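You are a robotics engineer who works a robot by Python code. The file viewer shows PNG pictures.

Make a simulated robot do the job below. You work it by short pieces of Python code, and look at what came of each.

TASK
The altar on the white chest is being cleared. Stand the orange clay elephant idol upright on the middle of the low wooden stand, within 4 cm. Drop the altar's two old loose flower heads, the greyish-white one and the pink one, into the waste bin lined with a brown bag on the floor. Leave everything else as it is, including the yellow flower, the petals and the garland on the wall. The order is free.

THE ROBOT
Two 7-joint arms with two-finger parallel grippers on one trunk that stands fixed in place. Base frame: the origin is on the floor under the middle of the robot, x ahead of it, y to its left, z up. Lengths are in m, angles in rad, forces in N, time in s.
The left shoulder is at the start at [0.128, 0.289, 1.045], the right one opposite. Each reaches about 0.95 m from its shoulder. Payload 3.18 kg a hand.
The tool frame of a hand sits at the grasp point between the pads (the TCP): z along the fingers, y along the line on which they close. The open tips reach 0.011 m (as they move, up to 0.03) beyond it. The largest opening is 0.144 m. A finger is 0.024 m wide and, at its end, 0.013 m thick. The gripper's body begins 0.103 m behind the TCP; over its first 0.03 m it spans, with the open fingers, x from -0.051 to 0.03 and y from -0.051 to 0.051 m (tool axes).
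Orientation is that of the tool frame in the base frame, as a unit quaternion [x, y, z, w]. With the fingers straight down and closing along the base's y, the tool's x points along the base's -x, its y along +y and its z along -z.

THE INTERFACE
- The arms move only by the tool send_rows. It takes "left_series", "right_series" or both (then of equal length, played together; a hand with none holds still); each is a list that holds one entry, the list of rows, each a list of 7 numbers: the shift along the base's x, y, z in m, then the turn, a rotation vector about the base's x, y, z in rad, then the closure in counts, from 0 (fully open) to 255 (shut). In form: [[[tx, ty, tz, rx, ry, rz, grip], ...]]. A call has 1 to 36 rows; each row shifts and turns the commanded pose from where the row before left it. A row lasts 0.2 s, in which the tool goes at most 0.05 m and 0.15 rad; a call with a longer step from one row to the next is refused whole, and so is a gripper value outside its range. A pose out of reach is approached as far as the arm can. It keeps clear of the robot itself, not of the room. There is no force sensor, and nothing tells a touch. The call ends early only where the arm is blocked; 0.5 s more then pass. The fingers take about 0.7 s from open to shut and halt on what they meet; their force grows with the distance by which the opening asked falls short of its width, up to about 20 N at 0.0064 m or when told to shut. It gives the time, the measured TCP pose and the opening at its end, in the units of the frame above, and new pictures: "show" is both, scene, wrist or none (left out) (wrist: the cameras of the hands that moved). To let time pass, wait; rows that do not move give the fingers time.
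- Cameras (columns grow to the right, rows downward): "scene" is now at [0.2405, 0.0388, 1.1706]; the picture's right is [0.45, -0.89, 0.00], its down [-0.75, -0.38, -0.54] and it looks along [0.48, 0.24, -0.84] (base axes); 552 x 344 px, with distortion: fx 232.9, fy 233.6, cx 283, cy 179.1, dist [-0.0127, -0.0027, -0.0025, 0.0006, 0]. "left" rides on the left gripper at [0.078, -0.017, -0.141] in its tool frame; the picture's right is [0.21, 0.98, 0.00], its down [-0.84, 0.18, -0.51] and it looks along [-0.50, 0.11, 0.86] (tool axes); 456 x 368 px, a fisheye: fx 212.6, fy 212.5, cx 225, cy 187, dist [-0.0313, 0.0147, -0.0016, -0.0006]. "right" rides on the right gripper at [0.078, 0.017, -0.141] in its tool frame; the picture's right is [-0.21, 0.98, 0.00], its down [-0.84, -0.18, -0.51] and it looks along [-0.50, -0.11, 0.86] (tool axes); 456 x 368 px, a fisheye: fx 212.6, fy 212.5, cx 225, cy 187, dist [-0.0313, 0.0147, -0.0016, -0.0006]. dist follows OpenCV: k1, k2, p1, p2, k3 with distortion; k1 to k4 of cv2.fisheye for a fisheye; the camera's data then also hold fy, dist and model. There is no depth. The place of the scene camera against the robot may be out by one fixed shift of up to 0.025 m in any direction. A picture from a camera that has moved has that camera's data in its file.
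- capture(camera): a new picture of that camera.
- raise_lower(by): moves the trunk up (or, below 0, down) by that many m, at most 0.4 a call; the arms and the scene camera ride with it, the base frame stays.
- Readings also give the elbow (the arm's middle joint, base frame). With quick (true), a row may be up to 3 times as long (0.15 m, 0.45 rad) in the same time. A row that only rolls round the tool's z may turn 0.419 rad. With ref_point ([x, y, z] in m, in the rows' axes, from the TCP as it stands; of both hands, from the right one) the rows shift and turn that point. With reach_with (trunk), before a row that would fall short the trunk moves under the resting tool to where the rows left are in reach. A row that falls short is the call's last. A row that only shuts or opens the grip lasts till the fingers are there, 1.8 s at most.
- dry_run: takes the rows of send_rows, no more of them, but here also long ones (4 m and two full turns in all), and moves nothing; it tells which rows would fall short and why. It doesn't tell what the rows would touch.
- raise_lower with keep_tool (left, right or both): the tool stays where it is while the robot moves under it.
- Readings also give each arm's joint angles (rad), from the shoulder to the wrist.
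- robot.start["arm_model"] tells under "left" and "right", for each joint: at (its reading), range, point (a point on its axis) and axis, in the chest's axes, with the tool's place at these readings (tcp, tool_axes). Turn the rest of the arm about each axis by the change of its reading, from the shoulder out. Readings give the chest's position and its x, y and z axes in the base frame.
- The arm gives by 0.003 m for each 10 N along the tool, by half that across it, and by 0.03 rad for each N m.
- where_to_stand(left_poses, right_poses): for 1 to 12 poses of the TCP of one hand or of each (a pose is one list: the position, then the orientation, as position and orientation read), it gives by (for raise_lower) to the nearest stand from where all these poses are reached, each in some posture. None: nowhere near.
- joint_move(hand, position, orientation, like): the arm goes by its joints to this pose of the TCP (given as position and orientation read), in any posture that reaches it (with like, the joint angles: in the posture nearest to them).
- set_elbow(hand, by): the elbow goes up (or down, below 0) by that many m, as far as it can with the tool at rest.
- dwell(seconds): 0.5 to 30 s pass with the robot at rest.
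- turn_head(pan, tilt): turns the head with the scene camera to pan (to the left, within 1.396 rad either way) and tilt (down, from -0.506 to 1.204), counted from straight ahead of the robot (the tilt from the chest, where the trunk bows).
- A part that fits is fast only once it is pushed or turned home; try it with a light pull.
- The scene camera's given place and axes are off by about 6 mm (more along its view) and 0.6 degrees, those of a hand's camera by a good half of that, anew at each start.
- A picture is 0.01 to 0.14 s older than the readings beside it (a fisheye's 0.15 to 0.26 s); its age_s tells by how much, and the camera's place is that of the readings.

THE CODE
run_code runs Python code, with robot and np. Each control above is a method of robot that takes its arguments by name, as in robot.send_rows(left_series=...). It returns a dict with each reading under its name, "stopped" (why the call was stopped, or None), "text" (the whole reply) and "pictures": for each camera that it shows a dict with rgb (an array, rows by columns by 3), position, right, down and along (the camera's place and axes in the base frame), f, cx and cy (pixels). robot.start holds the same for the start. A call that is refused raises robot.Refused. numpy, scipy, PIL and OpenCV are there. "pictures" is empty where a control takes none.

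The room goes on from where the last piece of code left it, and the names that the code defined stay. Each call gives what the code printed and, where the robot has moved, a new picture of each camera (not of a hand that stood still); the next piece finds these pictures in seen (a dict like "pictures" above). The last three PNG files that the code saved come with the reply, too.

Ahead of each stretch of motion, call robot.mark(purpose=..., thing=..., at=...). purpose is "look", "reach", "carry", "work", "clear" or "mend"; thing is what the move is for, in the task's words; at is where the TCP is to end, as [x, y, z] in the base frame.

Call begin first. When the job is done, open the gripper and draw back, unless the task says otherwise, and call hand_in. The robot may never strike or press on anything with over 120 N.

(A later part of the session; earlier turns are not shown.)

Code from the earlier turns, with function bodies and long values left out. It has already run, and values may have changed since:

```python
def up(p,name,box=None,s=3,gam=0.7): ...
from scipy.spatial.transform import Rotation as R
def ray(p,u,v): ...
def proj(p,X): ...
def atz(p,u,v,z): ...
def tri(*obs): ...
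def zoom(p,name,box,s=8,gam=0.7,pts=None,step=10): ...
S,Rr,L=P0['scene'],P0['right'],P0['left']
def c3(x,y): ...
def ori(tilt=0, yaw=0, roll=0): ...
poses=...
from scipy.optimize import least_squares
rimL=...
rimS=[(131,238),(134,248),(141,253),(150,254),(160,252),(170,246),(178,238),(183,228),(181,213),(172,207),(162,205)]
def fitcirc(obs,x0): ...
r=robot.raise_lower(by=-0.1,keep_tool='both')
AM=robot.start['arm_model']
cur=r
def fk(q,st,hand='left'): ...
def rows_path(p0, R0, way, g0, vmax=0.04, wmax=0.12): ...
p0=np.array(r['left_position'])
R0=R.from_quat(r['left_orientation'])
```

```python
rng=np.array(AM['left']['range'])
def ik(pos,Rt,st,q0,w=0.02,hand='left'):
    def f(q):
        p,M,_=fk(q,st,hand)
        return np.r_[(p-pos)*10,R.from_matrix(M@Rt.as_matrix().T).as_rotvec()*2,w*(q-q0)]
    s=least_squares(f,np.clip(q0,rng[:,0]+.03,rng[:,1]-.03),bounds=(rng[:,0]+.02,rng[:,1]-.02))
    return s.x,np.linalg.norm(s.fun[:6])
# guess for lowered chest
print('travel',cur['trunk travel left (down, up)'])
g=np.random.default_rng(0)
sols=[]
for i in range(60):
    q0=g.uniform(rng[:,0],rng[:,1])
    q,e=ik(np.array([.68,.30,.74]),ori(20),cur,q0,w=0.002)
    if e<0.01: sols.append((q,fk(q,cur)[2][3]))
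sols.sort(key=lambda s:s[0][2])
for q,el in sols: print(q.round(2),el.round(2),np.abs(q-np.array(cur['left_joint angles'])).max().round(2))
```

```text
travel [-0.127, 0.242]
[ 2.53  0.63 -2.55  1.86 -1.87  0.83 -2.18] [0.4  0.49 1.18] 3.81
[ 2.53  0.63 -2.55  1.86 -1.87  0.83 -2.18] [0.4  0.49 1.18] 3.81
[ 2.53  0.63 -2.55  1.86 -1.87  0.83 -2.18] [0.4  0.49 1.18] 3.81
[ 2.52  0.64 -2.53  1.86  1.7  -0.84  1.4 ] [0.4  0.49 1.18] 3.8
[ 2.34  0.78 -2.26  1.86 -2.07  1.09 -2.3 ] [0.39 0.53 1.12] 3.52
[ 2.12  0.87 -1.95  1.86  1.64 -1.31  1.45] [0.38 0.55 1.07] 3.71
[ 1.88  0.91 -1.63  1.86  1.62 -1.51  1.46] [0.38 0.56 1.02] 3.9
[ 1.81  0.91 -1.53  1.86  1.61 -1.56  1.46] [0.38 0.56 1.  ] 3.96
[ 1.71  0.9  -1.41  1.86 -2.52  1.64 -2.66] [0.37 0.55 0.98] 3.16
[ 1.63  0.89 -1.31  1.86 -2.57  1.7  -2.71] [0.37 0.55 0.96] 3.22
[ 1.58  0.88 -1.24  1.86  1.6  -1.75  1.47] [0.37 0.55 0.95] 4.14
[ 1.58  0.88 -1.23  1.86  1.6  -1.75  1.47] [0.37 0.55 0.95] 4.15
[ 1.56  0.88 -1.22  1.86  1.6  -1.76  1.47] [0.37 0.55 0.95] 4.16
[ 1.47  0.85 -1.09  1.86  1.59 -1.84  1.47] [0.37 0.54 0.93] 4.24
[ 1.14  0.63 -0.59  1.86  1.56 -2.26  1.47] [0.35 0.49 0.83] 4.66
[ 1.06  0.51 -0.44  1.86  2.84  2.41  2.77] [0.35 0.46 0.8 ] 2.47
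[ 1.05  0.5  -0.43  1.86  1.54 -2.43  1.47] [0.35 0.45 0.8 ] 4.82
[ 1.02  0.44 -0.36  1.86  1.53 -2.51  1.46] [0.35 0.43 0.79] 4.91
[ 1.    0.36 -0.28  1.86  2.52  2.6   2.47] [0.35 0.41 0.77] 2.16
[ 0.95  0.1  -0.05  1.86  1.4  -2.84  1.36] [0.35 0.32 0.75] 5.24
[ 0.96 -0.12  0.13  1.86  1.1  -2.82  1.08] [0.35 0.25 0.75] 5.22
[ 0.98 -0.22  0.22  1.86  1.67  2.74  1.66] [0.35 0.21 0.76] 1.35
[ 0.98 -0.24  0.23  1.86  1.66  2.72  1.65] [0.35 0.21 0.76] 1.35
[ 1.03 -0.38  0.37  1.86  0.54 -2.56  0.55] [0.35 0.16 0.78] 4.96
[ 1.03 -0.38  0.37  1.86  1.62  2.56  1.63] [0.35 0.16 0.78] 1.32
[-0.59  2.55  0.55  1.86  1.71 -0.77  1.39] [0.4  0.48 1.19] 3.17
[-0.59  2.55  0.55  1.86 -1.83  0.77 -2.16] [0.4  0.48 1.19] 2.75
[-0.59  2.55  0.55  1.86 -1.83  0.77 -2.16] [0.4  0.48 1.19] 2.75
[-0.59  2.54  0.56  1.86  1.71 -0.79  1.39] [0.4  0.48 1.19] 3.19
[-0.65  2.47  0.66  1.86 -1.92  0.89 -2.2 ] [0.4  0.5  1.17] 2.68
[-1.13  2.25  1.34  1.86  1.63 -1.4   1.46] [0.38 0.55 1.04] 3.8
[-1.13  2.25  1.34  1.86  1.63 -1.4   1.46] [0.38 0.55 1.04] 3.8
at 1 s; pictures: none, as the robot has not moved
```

```python
qs=np.array(cur['left_joint angles'])
def simpath(q0,q1,st,n=11):
    a=fk(q0,st)[0];b=fk(q1,st)[0]
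    for s in np.linspace(0,1,n):
        p,M,pts=fk(q0+(q1-q0)*s,st)
        t=np.clip((p-a)@(b-a)/((b-a)@(b-a)),0,1)
        print(round(s,1),p.round(2),'dev',np.linalg.norm(p-a-t*(b-a)).round(2),'z',M[:,2].round(2),'el',pts[3].round(2),'wr',pts[5].round(2))
for like in ([1.81,0.91,-1.53,1.86,1.61,-1.56,1.46],[1.14,0.63,-0.59,1.86,1.56,-2.26,1.47],[1.71,0.9,-1.41,1.86,-2.52,1.64,-2.66],[1.0,0.36,-0.28,1.86,2.52,2.6,2.47]):
    q,e=ik(np.array([.68,.30,.76]),ori(20),cur,np.array(like),w=0.002); print(q.round(2),e)
    simpath(qs,q,cur,7)
```

```text
[ 1.84  0.91 -1.53  1.87  1.66 -1.6   1.47] 2.549551004822724e-07
0.0 [0.41 0.55 0.84] dev 0.0 z [-0.  0. -1.] el [0.49 0.24 0.99] wr [0.41 0.55 1.1 ]
0.2 [0.3  0.69 1.07] dev 0.29 z [-0.35  0.68 -0.65] el [0.49 0.3  1.01] wr [0.39 0.52 1.24]
0.3 [0.24 0.63 1.39] dev 0.58 z [-0.6   0.76  0.25] el [0.49 0.36 1.02] wr [0.39 0.44 1.33]
0.5 [0.32 0.34 1.57] dev 0.77 z [-0.42  0.03  0.91] el [0.47 0.41 1.02] wr [0.42 0.33 1.35]
0.7 [0.54 0.06 1.44] dev 0.73 z [ 0.18 -0.76  0.62] el [0.45 0.46 1.02] wr [0.49 0.25 1.28]
0.8 [0.71 0.05 1.08] dev 0.4 z [ 0.59 -0.74 -0.32] el [0.42 0.51 1.02] wr [0.57 0.24 1.16]
1.0 [0.68 0.3  0.76] dev 0.0 z [ 0.34 -0.   -0.94] el [0.38 0.56 1.01] wr [0.59 0.3  1.  ]
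[ 1.18  0.64 -0.6   1.87  1.63 -2.3   1.53] 5.611936619611224e-07
0.0 [0.41 0.55 0.84] dev 0.0 z [-0.  0. -1.] el [0.49 0.24 0.99] wr [0.41 0.55 1.1 ]
0.2 [0.29 0.7  1.01] dev 0.25 z [-0.49  0.6  -0.63] el [0.49 0.29 0.96] wr [0.41 0.55 1.17]
0.3 [0.29 0.7  1.29] dev 0.49 z [-0.56  0.77  0.3 ] el [0.48 0.33 0.93] wr [0.43 0.51 1.22]
0.5 [0.46 0.51 1.48] dev 0.64 z [-0.07  0.22  0.97] el [0.46 0.38 0.91] wr [0.47 0.45 1.23]
0.7 [0.67 0.26 1.37] dev 0.6 z [ 0.56 -0.5   0.65] el [0.43 0.42 0.88] wr [0.53 0.39 1.2 ]
0.8 [0.75 0.18 1.04] dev 0.31 z [ 0.71 -0.62 -0.33] el [0.4  0.45 0.86] wr [0.57 0.33 1.12]
1.0 [0.68 0.3  0.76] dev 0.0 z [ 0.34 -0.   -0.94] el [0.36 0.49 0.84] wr [0.59 0.3  1.  ]
[ 1.75  0.91 -1.4   1.87 -2.5   1.68 -2.68] 1.5061128004025927e-07
0.0 [0.41 0.55 0.84] dev 0.0 z [-0.  0. -1.] el [0.49 0.24 0.99] wr [0.41 0.55 1.1 ]
0.2 [0.26 0.57 1.02] dev 0.23 z [-0.51  0.18 -0.84] el [0.49 0.3  1.  ] wr [0.39 0.53 1.23]
0.3 [0.18 0.44 1.18] dev 0.42 z [-0.85 -0.02 -0.52] el [0.49 0.36 1.  ] wr [0.39 0.45 1.32]
0.5 [0.23 0.23 1.24] dev 0.54 z [-0.8  -0.48 -0.36] el [0.47 0.41 1.01] wr [0.43 0.35 1.34]
0.7 [0.4  0.08 1.15] dev 0.5 z [-0.38 -0.76 -0.53] el [0.45 0.46 1.  ] wr [0.5  0.27 1.28]
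0.8 [0.59 0.11 0.95] dev 0.28 z [ 0.08 -0.55 -0.83] el [0.42 0.51 1.  ] wr [0.57 0.25 1.16]
1.0 [0.68 0.3  0.76] dev 0.0 z [ 0.34 -0.   -0.94] el [0.37 0.56 0.99] wr [0.59 0.3  1.  ]
[ 1.05  0.4  -0.31  1.87  2.53  2.66  2.46] 3.8940910556820577e-07
0.0 [0.41 0.55 0.84] dev 0.0 z [-0.  0. -1.] el [0.49 0.24 0.99] wr [0.41 0.55 1.1 ]
0.2 [0.47 0.63 0.91] dev 0.12 z [ 0.22  0.33 -0.92] el [0.48 0.28 0.95] wr [0.42 0.55 1.14]
0.3 [0.55 0.65 0.99] dev 0.23 z [ 0.42  0.52 -0.74] el [0.47 0.31 0.92] wr [0.45 0.52 1.18]
0.5 [0.64 0.6  1.03] dev 0.29 z [ 0.6   0.52 -0.61] el [0.45 0.34 0.88] wr [0.49 0.47 1.19]
0.7 [0.71 0.5  1.01] dev 0.28 z [ 0.7   0.36 -0.61] el [0.43 0.37 0.84] wr [0.54 0.41 1.16]
0.8 [0.73 0.39 0.91] dev 0.17 z [ 0.63  0.16 -0.76] el [0.4  0.39 0.81] wr [0.58 0.35 1.1 ]
1.0 [0.68 0.3  0.76] dev 0.0 z [ 0.34 -0.   -0.94] el [0.36 0.42 0.79] wr [0.59 0.3  1.  ]
at 1 s; pictures: none, as the robot has not moved
```

```python
def dry(way,st=None,g0=0,**k):
    st=st or cur
    d=robot.dry_run(left_series=[rows_path(st['left_position'],R.from_quat(st['left_orientation']),way,g0,**k)])
    return d['text']
for way in ([([.60,.55,.80],ori(10),0),([.70,.30,.74],ori(20),0)],
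            [([.65,.55,.74],ori(20),0),([.72,.30,.72],ori(20),0)],
            [([.45,.55,.70],ori(10),0),([.65,.55,.72],ori(20),0),([.72,.30,.72],ori(20),0)],
            [([.60,.55,.80],ori(30),0),([.72,.30,.72],ori(30),0)],
            [([.70,.60,.80],ori(30),0),([.75,.30,.72],ori(30),0)],
            [([.55,.50,.76],ori(35),0),([.72,.30,.72],ori(35),0)],
            [([.72,.30,.72],ori(35),0)],
            ):
    print([w[0] for w in way],dry(way))
```

```text
[[0.6, 0.55, 0.8], [0.7, 0.3, 0.74]] left hand would fall short: row 7, 8, 9, 10, 11, 12 (row 7: the arm would meet the robot's body; short by 0.02 m and 0.017 rad; another posture of the arm reaches the last pose; with reach_with the robot looks for a place from which the rows are in reach)
[[0.65, 0.55, 0.74], [0.72, 0.3, 0.72]] left hand would fall short: row 9 (row 9: the arm would meet the robot's body; short by 0.036 m and 0.0 rad; another posture of the arm reaches the last pose; with reach_with the robot looks for a place from which the rows are in reach)
[[0.45, 0.55, 0.7], [0.65, 0.55, 0.72], [0.72, 0.3, 0.72]] left hand would fall short: row 4, 12 (row 4: the arm would meet the robot's body; short by 0.017 m and 0.017 rad; another posture of the arm reaches the last pose; with reach_with the robot looks for a place from which the rows are in reach)
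[[0.6, 0.55, 0.8], [0.72, 0.3, 0.72]] left hand would fall short: row 7, 8, 9, 10, 11, 12, 13 (row 7: the arm would meet the robot's body; short by 0.037 m and 0.0 rad; another posture of the arm reaches the last pose; with reach_with the robot looks for a place from which the rows are in reach)
[[0.7, 0.6, 0.8], [0.75, 0.3, 0.72]] left hand would fall short: row 11 (row 11: the arm would meet the robot's body; short by 0.006 m and 0.0 rad; another posture of the arm reaches the last pose; with reach_with the robot looks for a place from which the rows are in reach)
[[0.55, 0.5, 0.76], [0.72, 0.3, 0.72]] left hand would fall short: row 4, 5, 6, 7, 8, 9, 10, 11, 12, 13 (row 4: the arm would meet the robot's body; short by 0.007 m and 0.017 rad; another posture of the arm reaches the last pose; with reach_with the robot looks for a place from which the rows are in reach)
[[0.72, 0.3, 0.72]] left hand would fall short: row 2, 3, 4, 5, 6, 7, 8, 9, 10, 11 (row 2: the arm would meet the robot's body; short by 0.018 m and 0.017 rad; another posture of the arm reaches the last pose; with reach_with the robot looks for a place from which the rows are in reach)
at 1 s; pictures: scene
```

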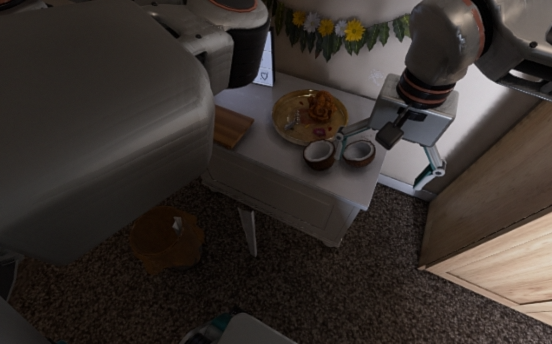

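```python
tgt=[.66,.32,.84]
q,e=ik(np.array(tgt),ori(20),cur,np.array([1.6,0.85,-1.2,1.86,1.6,-1.75,1.47]),w=0.002);print(q.round(2),e)
robot.mark(purpose='reach',thing='orange clay elephant idol',at=tgt)
try:
    cur=robot.joint_move(hand='left',position=tgt,orientation=[float(x) for x in ori(20).as_quat()],like=[float(x) for x in q])
    print(cur['text'])
except robot.Refused as ex: print('refused',ex)
```

```text
[ 1.76  0.96 -1.21  1.94  1.87 -1.93  1.55] 1.3000741724336446e-06
refused it found no way there; nothing moved
at 1 s; pictures: scene
```

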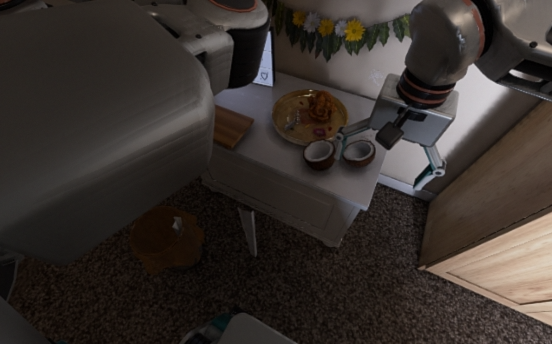

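```python
def chest(dth):
    th=0.401+dth; c,s=np.cos(dth),np.sin(dth); rel=np.array([.246,.17])
    p=np.array([.1114,1.0484])-rel+np.array([c*rel[0]+s*rel[1],-s*rel[0]+c*rel[1]])
    return {'chest position':[p[0],0,p[1]],'chest axes':[[np.cos(th),0,-np.sin(th)],[0,1,0],[np.sin(th),0,np.cos(th)]]}
low=chest(.34);print(low)
def family(pos,Rt,st):
    out=[]
    for q3 in np.arange(-1.0,1.9,0.3):
        def f(q):
            p,M,_=fk(q,st); return np.r_[(p-pos)*10,R.from_matrix(M@Rt.as_matrix().T).as_rotvec()*2,q[2]-q3]
        s=least_squares(f,[1.4,0,q3,1.2,2.3-q3,1.8,2.3-q3])
        if np.linalg.norm(s.fun)<1e-3:
            ok=np.all((s.x>rng[:,0])&(s.x<rng[:,1]))
            print('   ',s.x.round(2),fk(s.x,st)[2][3].round(2),'OK' if ok else '')
for nm,pos,t in [('idol',[.90,.21,.60],25),('pink',[.83,.19,.53],15),('grey',[.81,.30,.53],15),('stand',[.70,.535,.62],25),('bin',[.31,.60,.42],0)]:
    print(nm);family(np.array(pos),ori(t),low)
```

```text
{'chest position': [np.float64(0.15401045338391162), 0, np.float64(0.9566304684731785)], 'chest axes': [[np.float64(0.7377939016960924), 0, np.float64(-0.6750260429198689)], [0, 1, 0], [np.float64(0.6750260429198689), 0, np.float64(0.7377939016960924)]]}
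idol
    [ 1.87  0.3  -1.    1.03  3.42  1.57  3.27] [0.5  0.37 0.81] 
    [ 1.76  0.2  -0.7   1.03  3.13  1.69  3.09] [0.49 0.34 0.77] 
    [ 1.68  0.07 -0.4   1.03  2.84  1.78  2.89] [0.48 0.3  0.75] OK
    [ 1.64 -0.09 -0.1   1.03  2.55  1.8   2.71] [0.47 0.25 0.74] OK
    [ 1.64 -0.24  0.2   1.03  2.29  1.76  2.56] [0.47 0.21 0.75] OK
    [ 1.7  -0.39  0.5   1.03  2.07  1.67  2.45] [0.46 0.17 0.77] OK
    [ 1.79 -0.5   0.8   1.03  1.9   1.55  2.38] [0.47 0.13 0.8 ] 
    [ 1.91 -0.57  1.1   1.03  1.74  1.41  2.34] [0.47 0.12 0.83] 
    [ 2.05 -0.61  1.4   1.03  1.6   1.27  2.32] [0.48 0.11 0.87] 
    [ 2.19 -0.61  1.7   1.03  1.46  1.12  2.33] [0.48 0.11 0.9 ] 
pink
    [ 1.75  0.3  -1.    1.11  3.39  1.71  3.26] [0.48 0.37 0.77] 
    [ 1.63  0.19 -0.7   1.11  3.07  1.85  3.06] [0.46 0.34 0.73] 
    [ 1.54  0.05 -0.4   1.11  2.74  1.95  2.84] [0.45 0.29 0.71] OK
    [ 1.5  -0.12 -0.1   1.11  2.43  1.97  2.64] [0.44 0.24 0.7 ] OK
    [ 1.51 -0.3   0.2   1.11  2.17  1.92  2.48] [0.43 0.19 0.71] OK
    [ 1.57 -0.45  0.5   1.11  1.96  1.8   2.38] [0.43 0.14 0.74] 
    [ 1.67 -0.57  0.8   1.11  1.79  1.66  2.33] [0.44 0.11 0.77] 
    [ 1.8  -0.64  1.1   1.11  1.65  1.51  2.3 ] [0.44 0.09 0.8 ] 
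    [ 1.95 -0.68  1.4   1.11  1.53  1.36  2.3 ] [0.45 0.08 0.84] 
    [ 2.1  -0.69  1.7   1.11  1.4   1.21  2.32] [0.46 0.08 0.88] 
grey
    [ 1.71  0.55 -1.    1.27  3.52  1.67  3.21] [0.45 0.46 0.77] 
    [ 1.57  0.44 -0.7   1.27  3.24  1.84  3.01] [0.43 0.43 0.73] 
    [ 1.47  0.29 -0.4   1.27  2.91  1.98  2.77] [0.43 0.38 0.7 ] 
    [ 1.42  0.09 -0.1   1.27  2.57  2.07  2.51] [0.42 0.32 0.68] OK
    [ 1.43 -0.11  0.2   1.27  2.26  2.06  2.29] [0.42 0.25 0.68] OK
    [ 1.5  -0.3   0.5   1.27  2.03  1.95  2.15] [0.43 0.2  0.71] OK
    [ 1.62 -0.44  0.8   1.27  1.86  1.8   2.06] [0.44 0.15 0.74] 
    [ 1.76 -0.53  1.1   1.27  1.73  1.64  2.02] [0.46 0.13 0.78] 
    [ 1.93 -0.58  1.4   1.27  1.62  1.46  2.  ] [0.47 0.11 0.83] 
    [ 2.1  -0.58  1.7   1.27  1.51  1.28  2.  ] [0.48 0.11 0.87] 
stand
    [ 1.62  1.31 -1.    1.74  3.99  1.29  3.22] [0.27 0.63 0.88] 
    [ 1.39  1.25 -0.7   1.74  3.89  1.4   3.14] [0.27 0.63 0.85] 
    [ 1.2   1.13 -0.4   1.74  3.74  1.56  3.01] [0.27 0.61 0.81] 
    [ 1.09  0.91 -0.1   1.74  3.46  1.83  2.76] [0.28 0.57 0.74] 
    [1.12 0.58 0.2  1.74 2.96 2.19 2.29] [0.31 0.49 0.67] 
    [1.26 0.22 0.5  1.74 2.35 2.46 1.72] [0.37 0.38 0.65] OK
    [ 1.46 -0.05  0.8   1.74  1.96  2.43  1.36] [0.43 0.29 0.68] OK
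    [ 1.7  -0.22  1.1   1.74  1.79  2.21  1.21] [0.47 0.24 0.75] OK
    [ 1.95 -0.3   1.4   1.74  1.7   1.95  1.15] [0.5  0.21 0.82] OK
    [ 2.2  -0.3   1.7   1.74  1.64  1.67  1.12] [0.52 0.21 0.9 ] OK
bin
    [ 0.55  1.77 -1.    1.98  4.11  0.49  3.65] [0.19 0.65 0.98] 
    [ 0.15  1.85 -0.7   1.98  4.04  0.35  3.88] [0.23 0.64 1.  ] 
    [0.29 0.26 0.8  1.98 2.84 2.26 1.75] [0.04 0.41 0.62] OK
    [ 0.67 -0.01  1.1   1.98  2.2   2.52  1.06] [0.16 0.31 0.58] OK
    [ 1.02 -0.13  1.4   1.98  1.9   2.42  0.72] [0.28 0.27 0.59] OK
    [ 1.37 -0.13  1.7   1.98  1.79  2.14  0.57] [0.38 0.27 0.65] OK
at 1 s; pictures: none, as the robot has not moved
```

```python
tgt=[.66,.32,.84]
done=False
for like in ([1.9,0.91,-1.6,1.86,1.6,-1.5,1.47],[2.2,0.85,-2.05,1.86,1.64,-1.25,1.45],[2.0,0.9,-1.8,1.86,-2.3,1.4,-2.5]):
    q,e=ik(np.array(tgt),ori(20),cur,np.array(like),w=0.002);print(q.round(2),e)
    try:
        cur=robot.joint_move(hand='left',position=tgt,orientation=[float(x) for x in ori(20).as_quat()],like=[float(x) for x in q])
        print(cur['text']);done=True;break
    except robot.Refused as ex: print('refused',ex)
```

```text
[ 2.06  0.99 -1.59  1.94  1.87 -1.69  1.48] 1.0760929873990788e-06
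refused it found no way there; nothing moved
[ 2.4   0.95 -2.01  1.94  1.88 -1.42  1.41] 9.429468422788637e-07
refused it found no way there; nothing moved
[ 2.2   0.98 -1.76  1.94 -2.21  1.59 -2.62] 6.887928278513947e-07
refused it found no way there; nothing moved
at 1 s; pictures: scene
```

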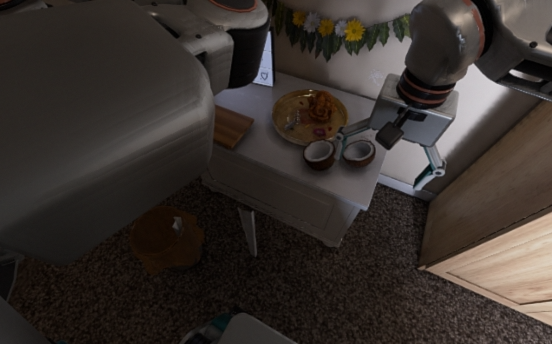

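```python
tgt=[.69,.33,.82]
q,e=ik(np.array(tgt),ori(25),cur,np.array([1.2,0.05,0.15,1.8,2.0,2.6,1.9]),w=0.002);print(q.round(2),e)
simpath(qs,q,cur,7)
robot.mark(purpose='reach',thing='orange clay elephant idol',at=tgt)
try:
    cur=robot.joint_move(hand='left',position=tgt,orientation=[float(x) for x in ori(25).as_quat()],like=[float(x) for x in q])
    print(cur['text'])
except robot.Refused as ex: print('refused',ex)
```

```text
[ 1.1   0.4  -0.21  1.91  2.36  2.84  2.22] 5.567177919693615e-06
0.0 [0.41 0.55 0.84] dev 0.0 z [-0.  0. -1.] el [0.49 0.24 0.99] wr [0.41 0.55 1.1 ]
0.2 [0.47 0.63 0.91] dev 0.12 z [ 0.22  0.3  -0.93] el [0.49 0.28 0.96] wr [0.41 0.55 1.14]
0.3 [0.54 0.65 0.98] dev 0.21 z [ 0.42  0.49 -0.77] el [0.47 0.31 0.92] wr [0.44 0.53 1.18]
0.5 [0.62 0.61 1.03] dev 0.27 z [ 0.6   0.5  -0.63] el [0.46 0.34 0.89] wr [0.47 0.49 1.19]
0.7 [0.69 0.53 1.02] dev 0.25 z [ 0.7   0.36 -0.61] el [0.43 0.37 0.85] wr [0.51 0.43 1.18]
0.8 [0.72 0.42 0.94] dev 0.15 z [ 0.66  0.17 -0.73] el [0.41 0.4  0.83] wr [0.56 0.38 1.13]
1.0 [0.69 0.33 0.82] dev 0.0 z [ 0.42 -0.   -0.91] el [0.37 0.42 0.8 ] wr [0.58 0.33 1.05]
time_s: 4.9
left_position: [0.6912, 0.3311, 0.8205]
left_orientation: [-0.001, 0.976, 0.003, 0.218]
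left_grip_width: 0.1439
left_joint angles: [1.108, 0.414, -0.223, 1.915, 2.393, 2.819, 2.26]
left_elbow: [0.3727, 0.4285, 0.8017]
right_position: [0.5715, -0.0032, 0.772]
right_orientation: [0.001, 1.0, 0.001, 0.001]
right_grip_width: 0.1436
right_joint angles: [1.932, 0.204, -1.567, 1.634, -2.225, 1.906, -2.323]
right_elbow: [0.4926, -0.3302, 1.0259]
trunk travel left (down, up): [-0.127, 0.242]
chest position: [0.1113, 0.0003, 1.0473]
chest axes: [[0.92, 0.0001, -0.3919], [0.0, 1.0, 0.0001], [0.3919, -0.0001, 0.92]]
head pan, tilt: [0.469, 1.005]
at 5 s; pictures: scene, left
```

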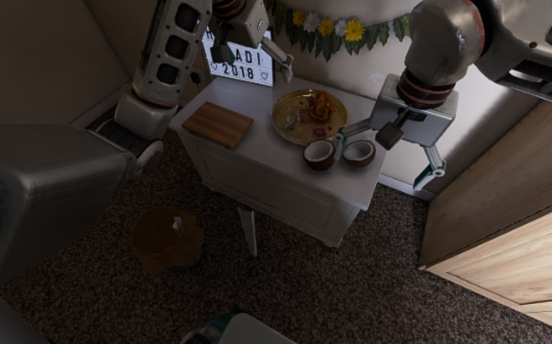

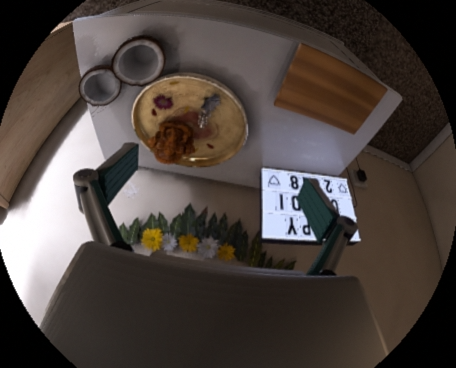

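```python
L1=seen['left'];S1=seen['scene']
print({a:b for a,b in L1.items() if a!='rgb'})
zoom(L1,'a.png',(120,62,260,180),9)
zoom(L1,'b.png',(255,25,415,150),8)
zoom(S1,'c.png',(160,20,300,165),8)
```

```text
{'position': array([0.5599, 0.311 , 0.9146]), 'right': array([-0.1924,  0.9776, -0.0846]), 'down': array([0.5471, 0.1784, 0.8178]), 'along': array([ 0.8147,  0.1111, -0.5692]), 'f': 212.6, 'cx': 225.0, 'cy': 187.0, 'fy': 212.5, 'dist': array([-0.0313,  0.0147, -0.0016, -0.0006]), 'model': 'fisheye', 'age_s': 0.231}
at 5 s; pictures: a.png, b.png, c.png
```

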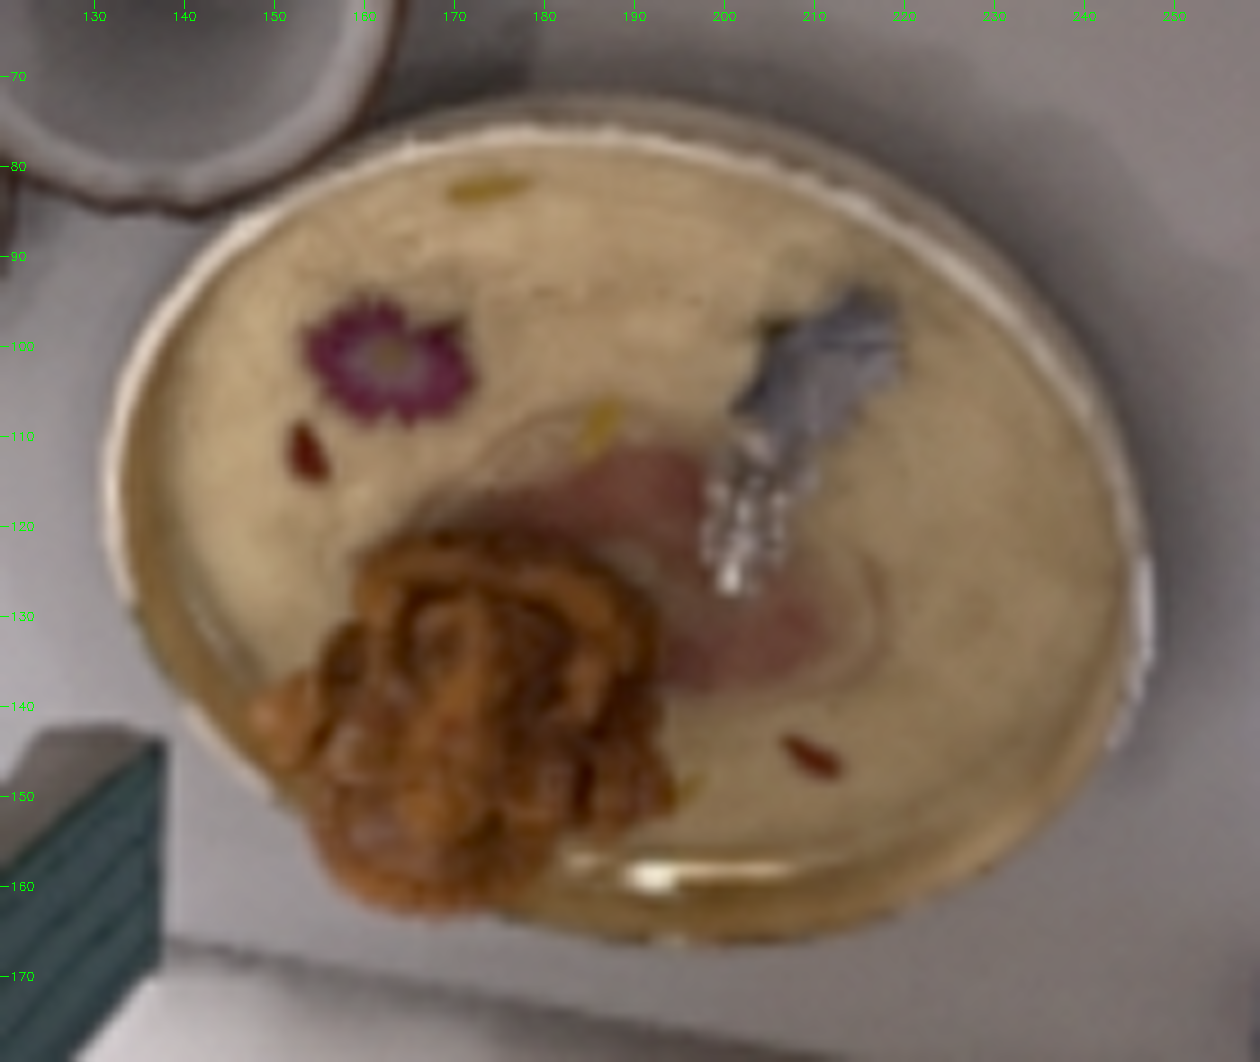

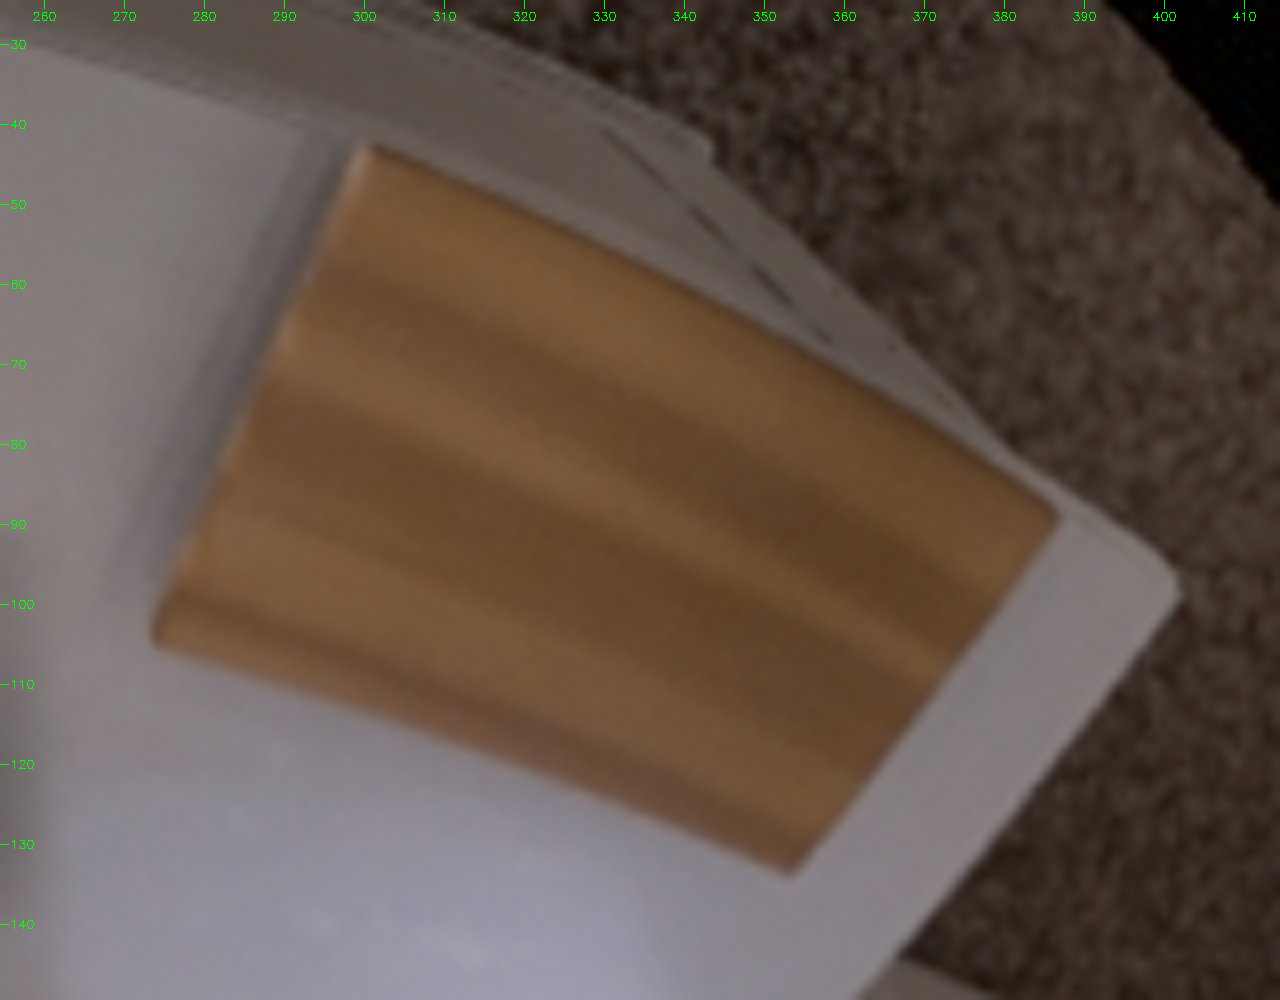

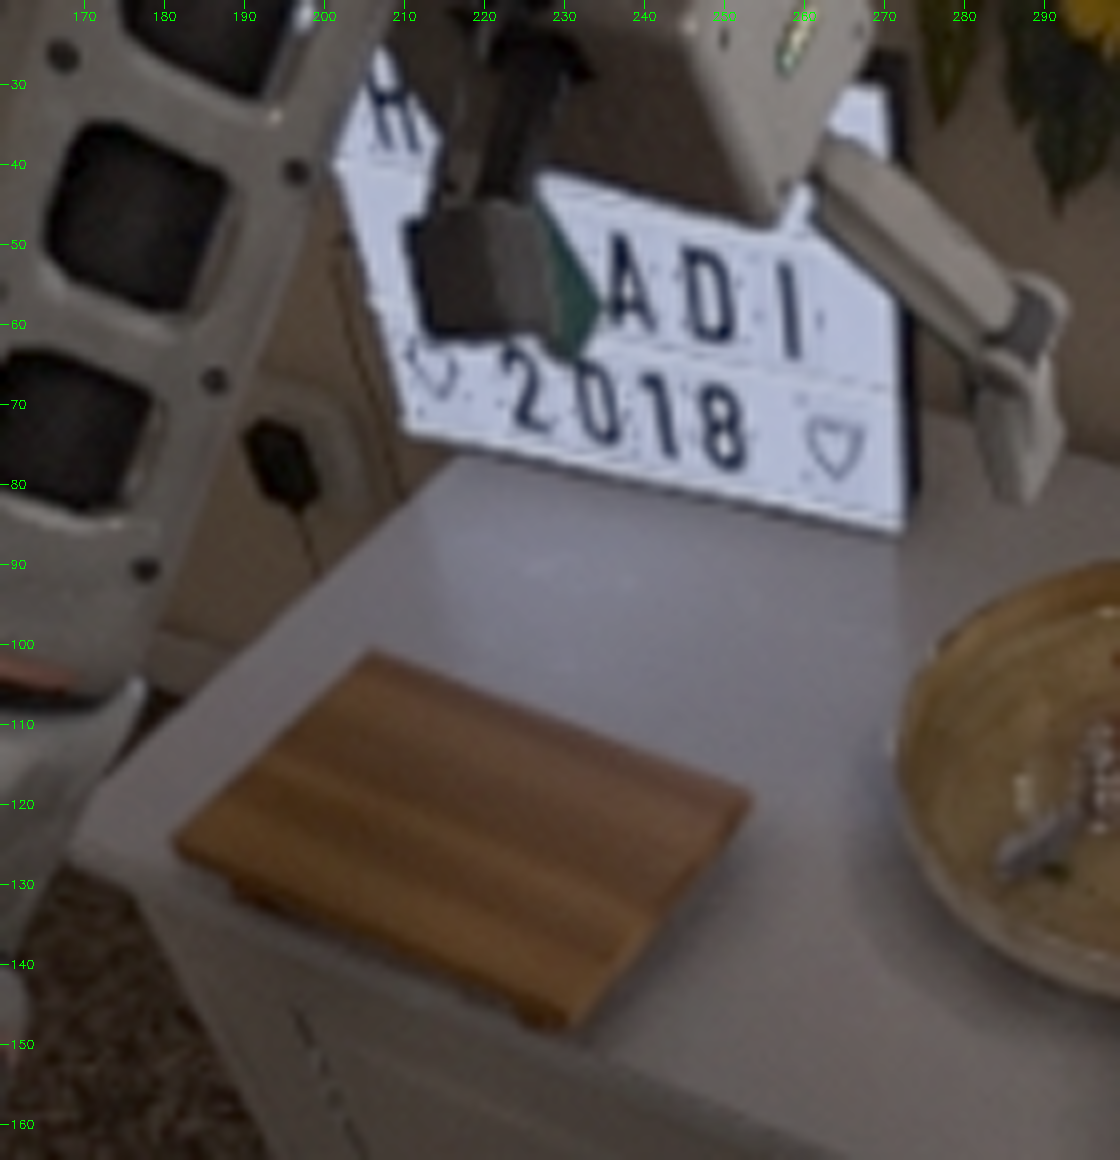

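```python
OBS={
 'sFR':[(L,159,189),(L1,300.5,42.5),(S1,230.5,146.5),(Rr,*c3(1226,373))],
 'sBR':[(L,157,231),(L1,274,105),(S1,253.5,118.3),(Rr,*c3(1206,533))],
 'sBL':[(L,228,244),(L1,353.5,134),(S1,206,100.7)],
 'sFL':[(L,241,205),(L1,387,89),(S1,181,124.3)],
 'pink':[(L1,162.7,101),(S,319,131.7),(Rr,326.3,211.8)],
 'redR':[(L1,153.7,112),(S,329.6,128.5),(Rr,315,224)],
 'redL':[(L1,209.8,145.7),(S,301,102.8)],
 'yel':[(L1,186.2,109),(S,307,125.5),(Rr,342,212.5)],
 'silvertop':[(L1,200.7,126),(S,297.3,111)],
 'hand':[(L1,150.5,141),(S,334.5,108),(Rr,323,250)],
 'greyend':[(L1,216,97),(S,286,127),(L,121,227)],
 'lbBR':[(L1,262,168.5),(S1,272.3,85.5),(Rr,390,231.5)],
 'chFL':[(L1,402,98.5),(L,270.5,202),(S1,168.5,125)],
}
for k,v in OBS.items(): print(k,tri(*v))
def camkey(p):
    return 'S' if p['model']!='fisheye' else ('R' if p is Rr or p.get('cam')=='R' else 'L')
def adj(p,x):
    # x: 3 shift (cam axes), 3 rot (cam axes)
    M=np.stack([p['right'],p['down'],p['along']],1)
    M2=M@R.from_rotvec(x[3:6]).as_matrix()
    q=dict(p);q['position']=p['position']+M@x[:3];q['right'],q['down'],q['along']=M2.T
    return q
def bundle(OBS,sig=0.5):
    names=list(OBS);X0=np.concatenate([tri(*OBS[k])[0] for k in names])
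    idx={'S':0,'L':6,'R':12}
    pri=np.r_[[.013]*3,[.008]*3,[.0025]*3,[.005]*3,[.0025]*3,[.005]*3]
    def f(x):
        res=list(x[:18]/pri)
        for i,k in enumerate(names):
            for p,u,v in OBS[k]:
                j=idx[camkey(p)]
                res+=list((proj(adj(p,x[j:j+6]),x[18+3*i:21+3*i])[0]-[u,v])/sig)
        return np.array(res)
    s=least_squares(f,np.r_[np.zeros(18),X0],loss='soft_l1',f_scale=2)
    C={k:s.x[j:j+6] for k,j in idx.items()}
    cov=np.linalg.inv(s.jac.T@s.jac);sd=np.sqrt(np.diag(cov))
    o=18
    for i,k in enumerate(names):
        n=2*len(OBS[k]);print(k,s.x[18+3*i:21+3*i].round(4),'sd',sd[18+3*i:21+3*i].round(4),'res',(s.fun[o:o+n]*sig).round(1));o+=n
    print({k:v.round(4) for k,v in C.items()})
    return C,{k:s.x[18+3*i:21+3*i] for i,k in enumerate(names)}
CAL,PT=bundle(OBS)
zoom(L1,'a.png',(60,10,190,120),8)
```

```text
sFR (array([0.6278, 0.4289, 0.5456]), [0.0051, 0.006, 0.0088, 0.0022])
sBR (array([0.772 , 0.4263, 0.5506]), [0.0061, 0.0056, 0.0097, 0.0012])
sBL (array([0.7741, 0.6397, 0.5503]), [0.0057, 0.0089, 0.0115])
sFL (array([0.6297, 0.6425, 0.5502]), [0.0066, 0.009, 0.0116])
pink (array([0.8251, 0.1925, 0.5459]), [0.0066, 0.0072, 0.0017])
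redR (array([0.867 , 0.167 , 0.5357]), [0.0067, 0.0077, 0.0012])
redL (array([0.9263, 0.3119, 0.556 ]), [0.007, 0.007])
yel (array([0.8449, 0.2448, 0.5369]), [0.0073, 0.0058, 0.0035])
silvertop (array([0.8313, 0.2863, 0.6012]), [0.0063, 0.0063])
hand (array([0.9131, 0.1751, 0.589 ]), [0.0087, 0.0102, 0.0017])
greyend (array([0.7894, 0.3074, 0.5481]), [0.0043, 0.0077, 0.0044])
lbBR (array([1.0035, 0.4735, 0.5265]), [0.0073, 0.0083, 0.0026])
chFL (array([0.6354, 0.7352, 0.5045]), [0.0063, 0.0084, 0.008])
sFR [0.6319 0.4294 0.536 ] sd [0.0028 0.0032 0.004 ] res [-0.2 -0.3  0.5  0.   0.6  0.1 -0.   0.2]
sBR [0.7788 0.4281 0.5394] sd [0.0035 0.0034 0.0045] res [-0.2 -0.4  0.4 -0.   0.   0.2 -0.   0.7]
sBL [0.7829 0.6457 0.5385] sd [0.0035 0.0039 0.0046] res [-0.  -0.2  0.3  0.1  0.4 -0.1]
sFL [0.6353 0.6472 0.5391] sd [0.0029 0.0035 0.0042] res [ 0.1  0.5  0.2 -0.2  0.3  0.4]
pink [0.8324 0.1921 0.5303] sd [0.0047 0.0027 0.0055] res [-0.1  0.2 -0.1  0.1 -0.  -0.1]
redR [0.8748 0.1663 0.5203] sd [0.0053 0.0028 0.0059] res [-0.  -0.1 -0.2 -0.  -0.1  0.1]
redL [0.9533 0.3169 0.5235] sd [0.0086 0.0036 0.0083] res [ 0. -0.  0. -0.]
yel [0.8543 0.2457 0.5191] sd [0.005  0.003  0.0057] res [-0.1  0.5  0.4 -0.1  0.1 -1.2]
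silvertop [0.8521 0.2887 0.5717] sd [0.006  0.003  0.0065] res [-0.   0.1 -0.1  0.1]
hand [0.9211 0.1743 0.5748] sd [0.0058 0.0027 0.0054] res [-0.1  0.2 -0.1  0.3 -0.   0. ]
greyend [0.7968 0.3075 0.5358] sd [0.0043 0.0031 0.0054] res [-0.2  0.5 -0.4 -0.2 -0.  -1.3]
lbBR [1.0247 0.4844 0.5025] sd [0.0093 0.0061 0.0084] res [-0.1  0.  -0.  -0.3 -0.1 -0.2]
chFL [0.6393 0.7401 0.496 ] sd [0.0037 0.0042 0.0053] res [-0.8 -2.   0.2  1.1 -1.  -0.4]
{'S': array([ 0.007 ,  0.0093,  0.0251,  0.0028, -0.0062,  0.0049]), 'L': array([ 0.0006,  0.0022, -0.0014, -0.0034,  0.0043, -0.0015]), 'R': array([-0.0004, -0.0007,  0.0028,  0.0052, -0.0062,  0.0026])}
at 5 s; pictures: a.png
```

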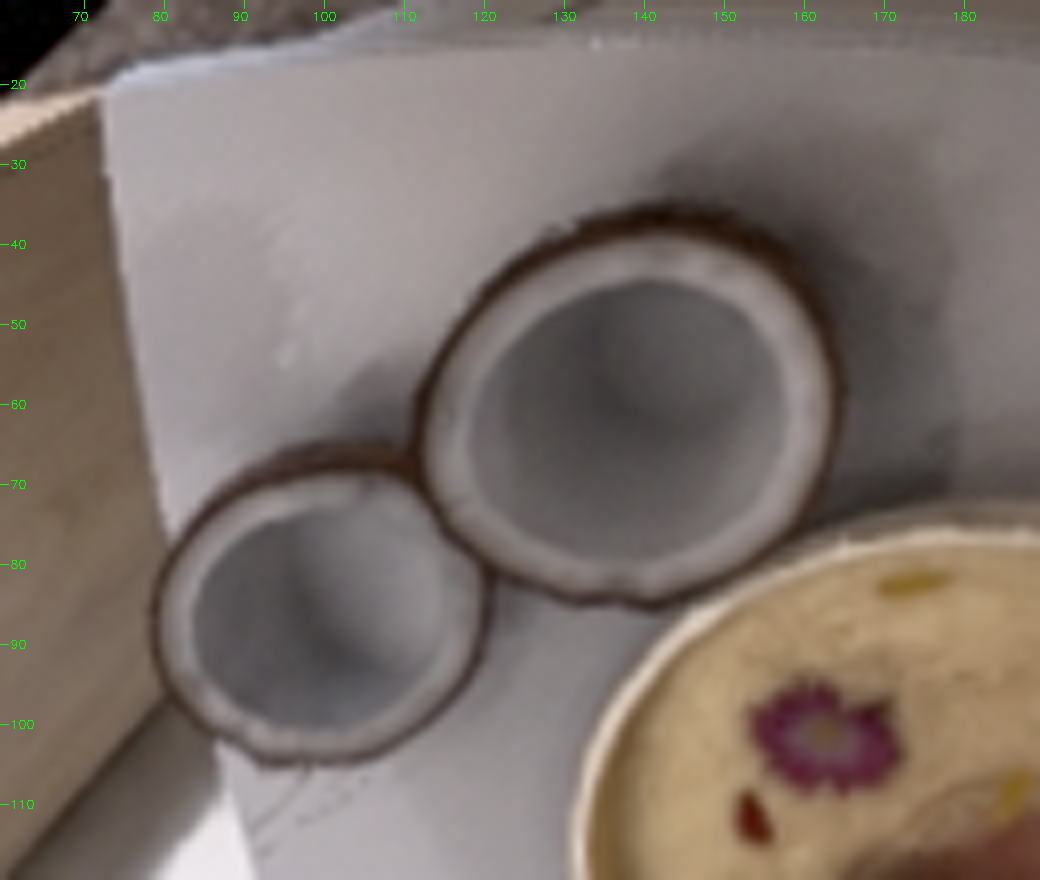

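```python
def cc(p): return adj(p,CAL[camkey(p)])
def tric(*o): return tri(*[(cc(p),u,v) for p,u,v in o])
print('halo top',tric((L1,167,163),(S,324,90.5)))
print('crown',tric((L1,168,154),(S,322.5,95)))
print('left hand',tric((L1,191,151),(S,309,98)))
print('knee L',tric((L1,189,129),(S,309.5,113)))
print('base front',atz(cc(L1),175,120.5,.515),atz(cc(S),321,122,.515))
rimT_L=[(131.5,114),(135,100),(146,87),(165,78),(185,76),(205,80),(225,90),(240,106),(247,127),(243,144),(232,156),(215,164),(195,166),(141,141)]
rimT_S=[(272.5,112),(276,103),(285,95.5),(296,91),(310,89.5),(340,103),(347,115),(344,127),(331,138),(296,140),(282,132),(275,122)]
print('tray',fitcirc([(cc(L1),rimT_L),(cc(S),rimT_S)],[.88,.25,.54,.13]))
cocoL=[(112,62),(118,48),(130,40),(145,38),(158,45),(164,58),(160,73),(148,83),(135,84),(120,78)]
cocoS=[(303.5,152),(308,144),(318,139.5),(328,141),(334,148),(331,156),(322,160.5),(312,161),(305,158)]
print('coco',fitcirc([(cc(L1),cocoL),(cc(S),cocoS)],[.73,.15,.58,.05]))
for tg in ([.76,.26,.72],[.79,.24,.70],[.80,.24,.68]):
    print(tg,dry([(tg,ori(25),0)]))
family(np.array([.78,.25,.70]),ori(25),low)
```

```text
halo top (array([0.9377, 0.2275, 0.6194]), [0.0009, 0.0009])
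crown (array([0.9219, 0.2266, 0.609 ]), [0.0033, 0.0033])
left hand (array([0.9254, 0.2756, 0.5804]), [0.0002, 0.0002])
knee L (array([0.9007, 0.2592, 0.5346]), [0.0012, 0.0012])
base front [0.89633743 0.21976433 0.515     ] [0.89744613 0.20782878 0.515     ]
tray (array([0.8901, 0.255 , 0.5437, 0.1381]), np.float64(0.0041))
coco (array([0.7196, 0.1531, 0.5721, 0.049 ]), np.float64(0.0088))
[0.76, 0.26, 0.72] every row is in reach
[0.79, 0.24, 0.7] every row is in reach
[0.8, 0.24, 0.68] every row is in reach
    [ 1.88  0.64 -1.    1.71  3.4   1.98  3.34] [0.45 0.49 0.83] 
    [ 1.69  0.51 -0.7   1.71  3.06  2.23  3.04] [0.45 0.45 0.77] 
    [ 1.54  0.29 -0.4   1.71  2.58  2.5   2.61] [0.44 0.38 0.72] OK
    [ 1.47 -0.01 -0.1   1.71  2.05  2.67  2.13] [0.43 0.28 0.69] OK
    [ 1.49 -0.32  0.2   1.71  1.75  2.53  1.89] [0.43 0.18 0.71] OK
    [ 1.59 -0.57  0.5   1.71  1.64  2.25  1.83] [0.42 0.11 0.75] 
    [ 1.75 -0.74  0.8   1.71  1.58  1.99  1.81] [0.42 0.06 0.81] 
    [ 1.94 -0.84  1.1   1.71  1.54  1.78  1.82] [0.42 0.04 0.86] 
    [ 2.16 -0.88  1.4   1.71  1.51  1.6   1.82] [0.42 0.03 0.91] 
    [ 2.37 -0.89  1.7   1.71  1.48  1.42  1.84] [0.42 0.03 0.96]
at 5 s; pictures: scene
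```

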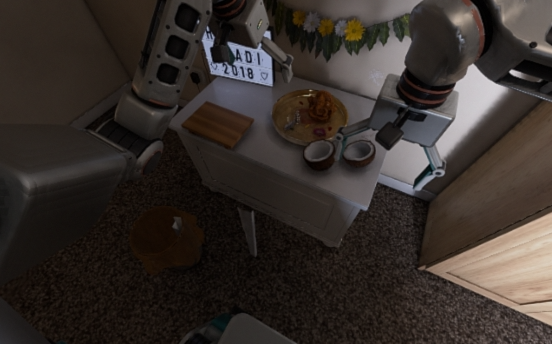

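```python
from scipy.interpolate import PchipInterpolator, CubicSpline
CMD={'p':np.array(tgt,float),'R':ori(25),'g':0}
def plan(way,vmax=0.04,wmax=0.11,ease=True,start=None,nmin=1):
    st=start or CMD
    P=[st['p']]+[np.array(w[0],float) for w in way]
    RV=[np.zeros(3)]+[(w[1]*st['R'].inv()).as_rotvec() for w in way]
    G=[st['g']]+[w[2] for w in way]
    s=[0]
    for i in range(1,len(P)): s.append(s[-1]+max(np.linalg.norm(P[i]-P[i-1])/vmax,np.linalg.norm(RV[i]-RV[i-1])/wmax,1e-3))
    f=PchipInterpolator(s,np.c_[np.array(P),np.array(RV),G])
    n=max(nmin,int(np.ceil(s[-1])))
    while True:
        w=np.ones(n)
        if ease and n>=4: w[0]=.5;w[-1]=.35;w[-2]=.75
        ss=np.r_[0,np.cumsum(w)]/w.sum()*s[-1]; Y=f(ss); rows=[]
        for a,b in zip(Y[:-1],Y[1:]):
            rv=(R.from_rotvec(b[3:6])*R.from_rotvec(a[3:6]).inv()).as_rotvec()
            rows.append([*map(float,b[:3]-a[:3]),*map(float,rv),float(np.clip(round(b[6]),0,255))])
        A=np.array(rows)
        if np.linalg.norm(A[:,:3],axis=1).max()<=min(0.049,vmax*1.15) and np.linalg.norm(A[:,3:6],axis=1).max()<=min(.145,wmax*1.15): return rows
        n+=1
def dr(way,**k): 
    rows=plan(way,**k); return len(rows),robot.dry_run(left_series=[rows])['text']
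def go(way,show='none',reach_with=None,extra=(),**k):
    global cur
    rows=plan(way,**k)+[list(e) for e in extra]
    kw={'reach_with':reach_with} if reach_with else {}
    if show!='none': kw['show']=show
    cur=robot.send_rows(left_series=[rows],**kw)
    CMD.update(p=np.array(way[-1][0],float),R=way[-1][1],g=rows[-1][6])
    rep();return cur
def rep():
    print('stopped:',cur['stopped'])
    print('\n'.join(l for l in cur['text'].split('\n') if not l.startswith(('right_j','right_o','right_g','right_e','head','chest axes'))))
    print('err',(np.array(cur['left_position'])-CMD['p']).round(4),(R.from_quat(cur['left_orientation'])*CMD['R'].inv()).as_rotvec().round(3))
way=[([.80,.235,.69],ori(28),0)]
print(dr(way))
robot.mark(purpose='reach',thing='orange clay elephant idol',at=way[-1][0])
go(way)
if cur['stopped'] is None:
    cur=robot.raise_lower(by=-0.1,keep_tool='both');rep()
```

```text
(6, 'every row is in reach')
stopped: None
time_s: 6.6
left_position: [0.8014, 0.2335, 0.6914]
left_orientation: [0.001, 0.97, -0.003, 0.241]
left_grip_width: 0.1439
left_joint angles: [1.058, -0.108, -0.019, 1.433, 2.403, 1.958, 2.534]
left_elbow: [0.3752, 0.2491, 0.7711]
right_position: [0.5715, -0.0032, 0.7719]
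left joints allow a turn about the tool's z of: [5.934, -0.524]
trunk travel left (down, up): [-0.127, 0.242]
chest position: [0.1112, 0.0004, 1.0474]
err [ 0.0014 -0.0015  0.0014] [-0.005  0.002 -0.003]
stopped: None
time_s: 8.8
left_position: [0.8005, 0.234, 0.6916]
left_orientation: [0.0, 0.97, 0.0, 0.244]
left_grip_width: 0.1439
left_joint angles: [1.492, 0.075, -0.218, 1.768, 2.232, 2.569, 2.349]
left_elbow: [0.4544, 0.3092, 0.676]
right_position: [0.5717, -0.0016, 0.7752]
trunk travel left (down, up): [-0.027, 0.342]
chest position: [0.1785, -0.0007, 0.9477]
err [ 0.0005 -0.001   0.0016] [ 0.    -0.004  0.   ]
at 9 s; pictures: scene, left
```

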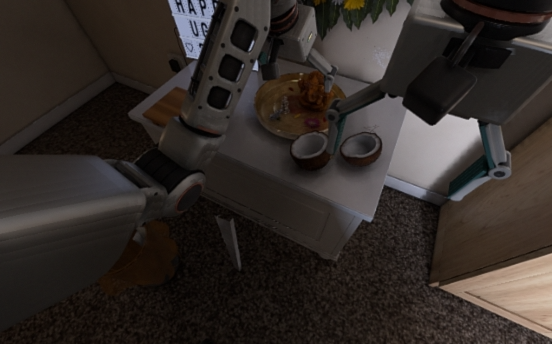

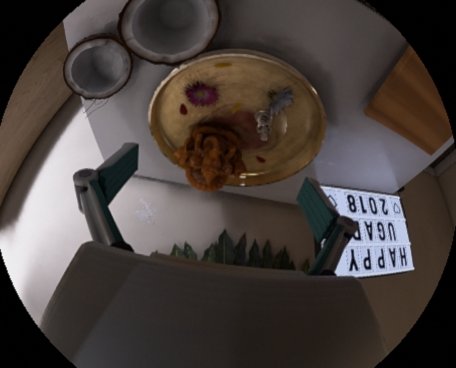

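```python
L2=seen['left'];S2=seen['scene']
print(cur['chest axes'],S2['position'],L2['position'])
zoom(L2,'a.png',(160,100,280,205),10,gam=.6)
zoom(L2,'b.png',(170,55,310,150),9,gam=.7)
zoom(S2,'c.png',(245,55,355,150),11,gam=.6)
```

```text
[[0.7091, 0.0, -0.7051], [0.0, 1.0, 0.0], [0.7051, 0.0, 0.7091]] [0.346  0.0388 1.0371] [0.6628 0.2187 0.7814]
at 9 s; pictures: a.png, b.png, c.png
```

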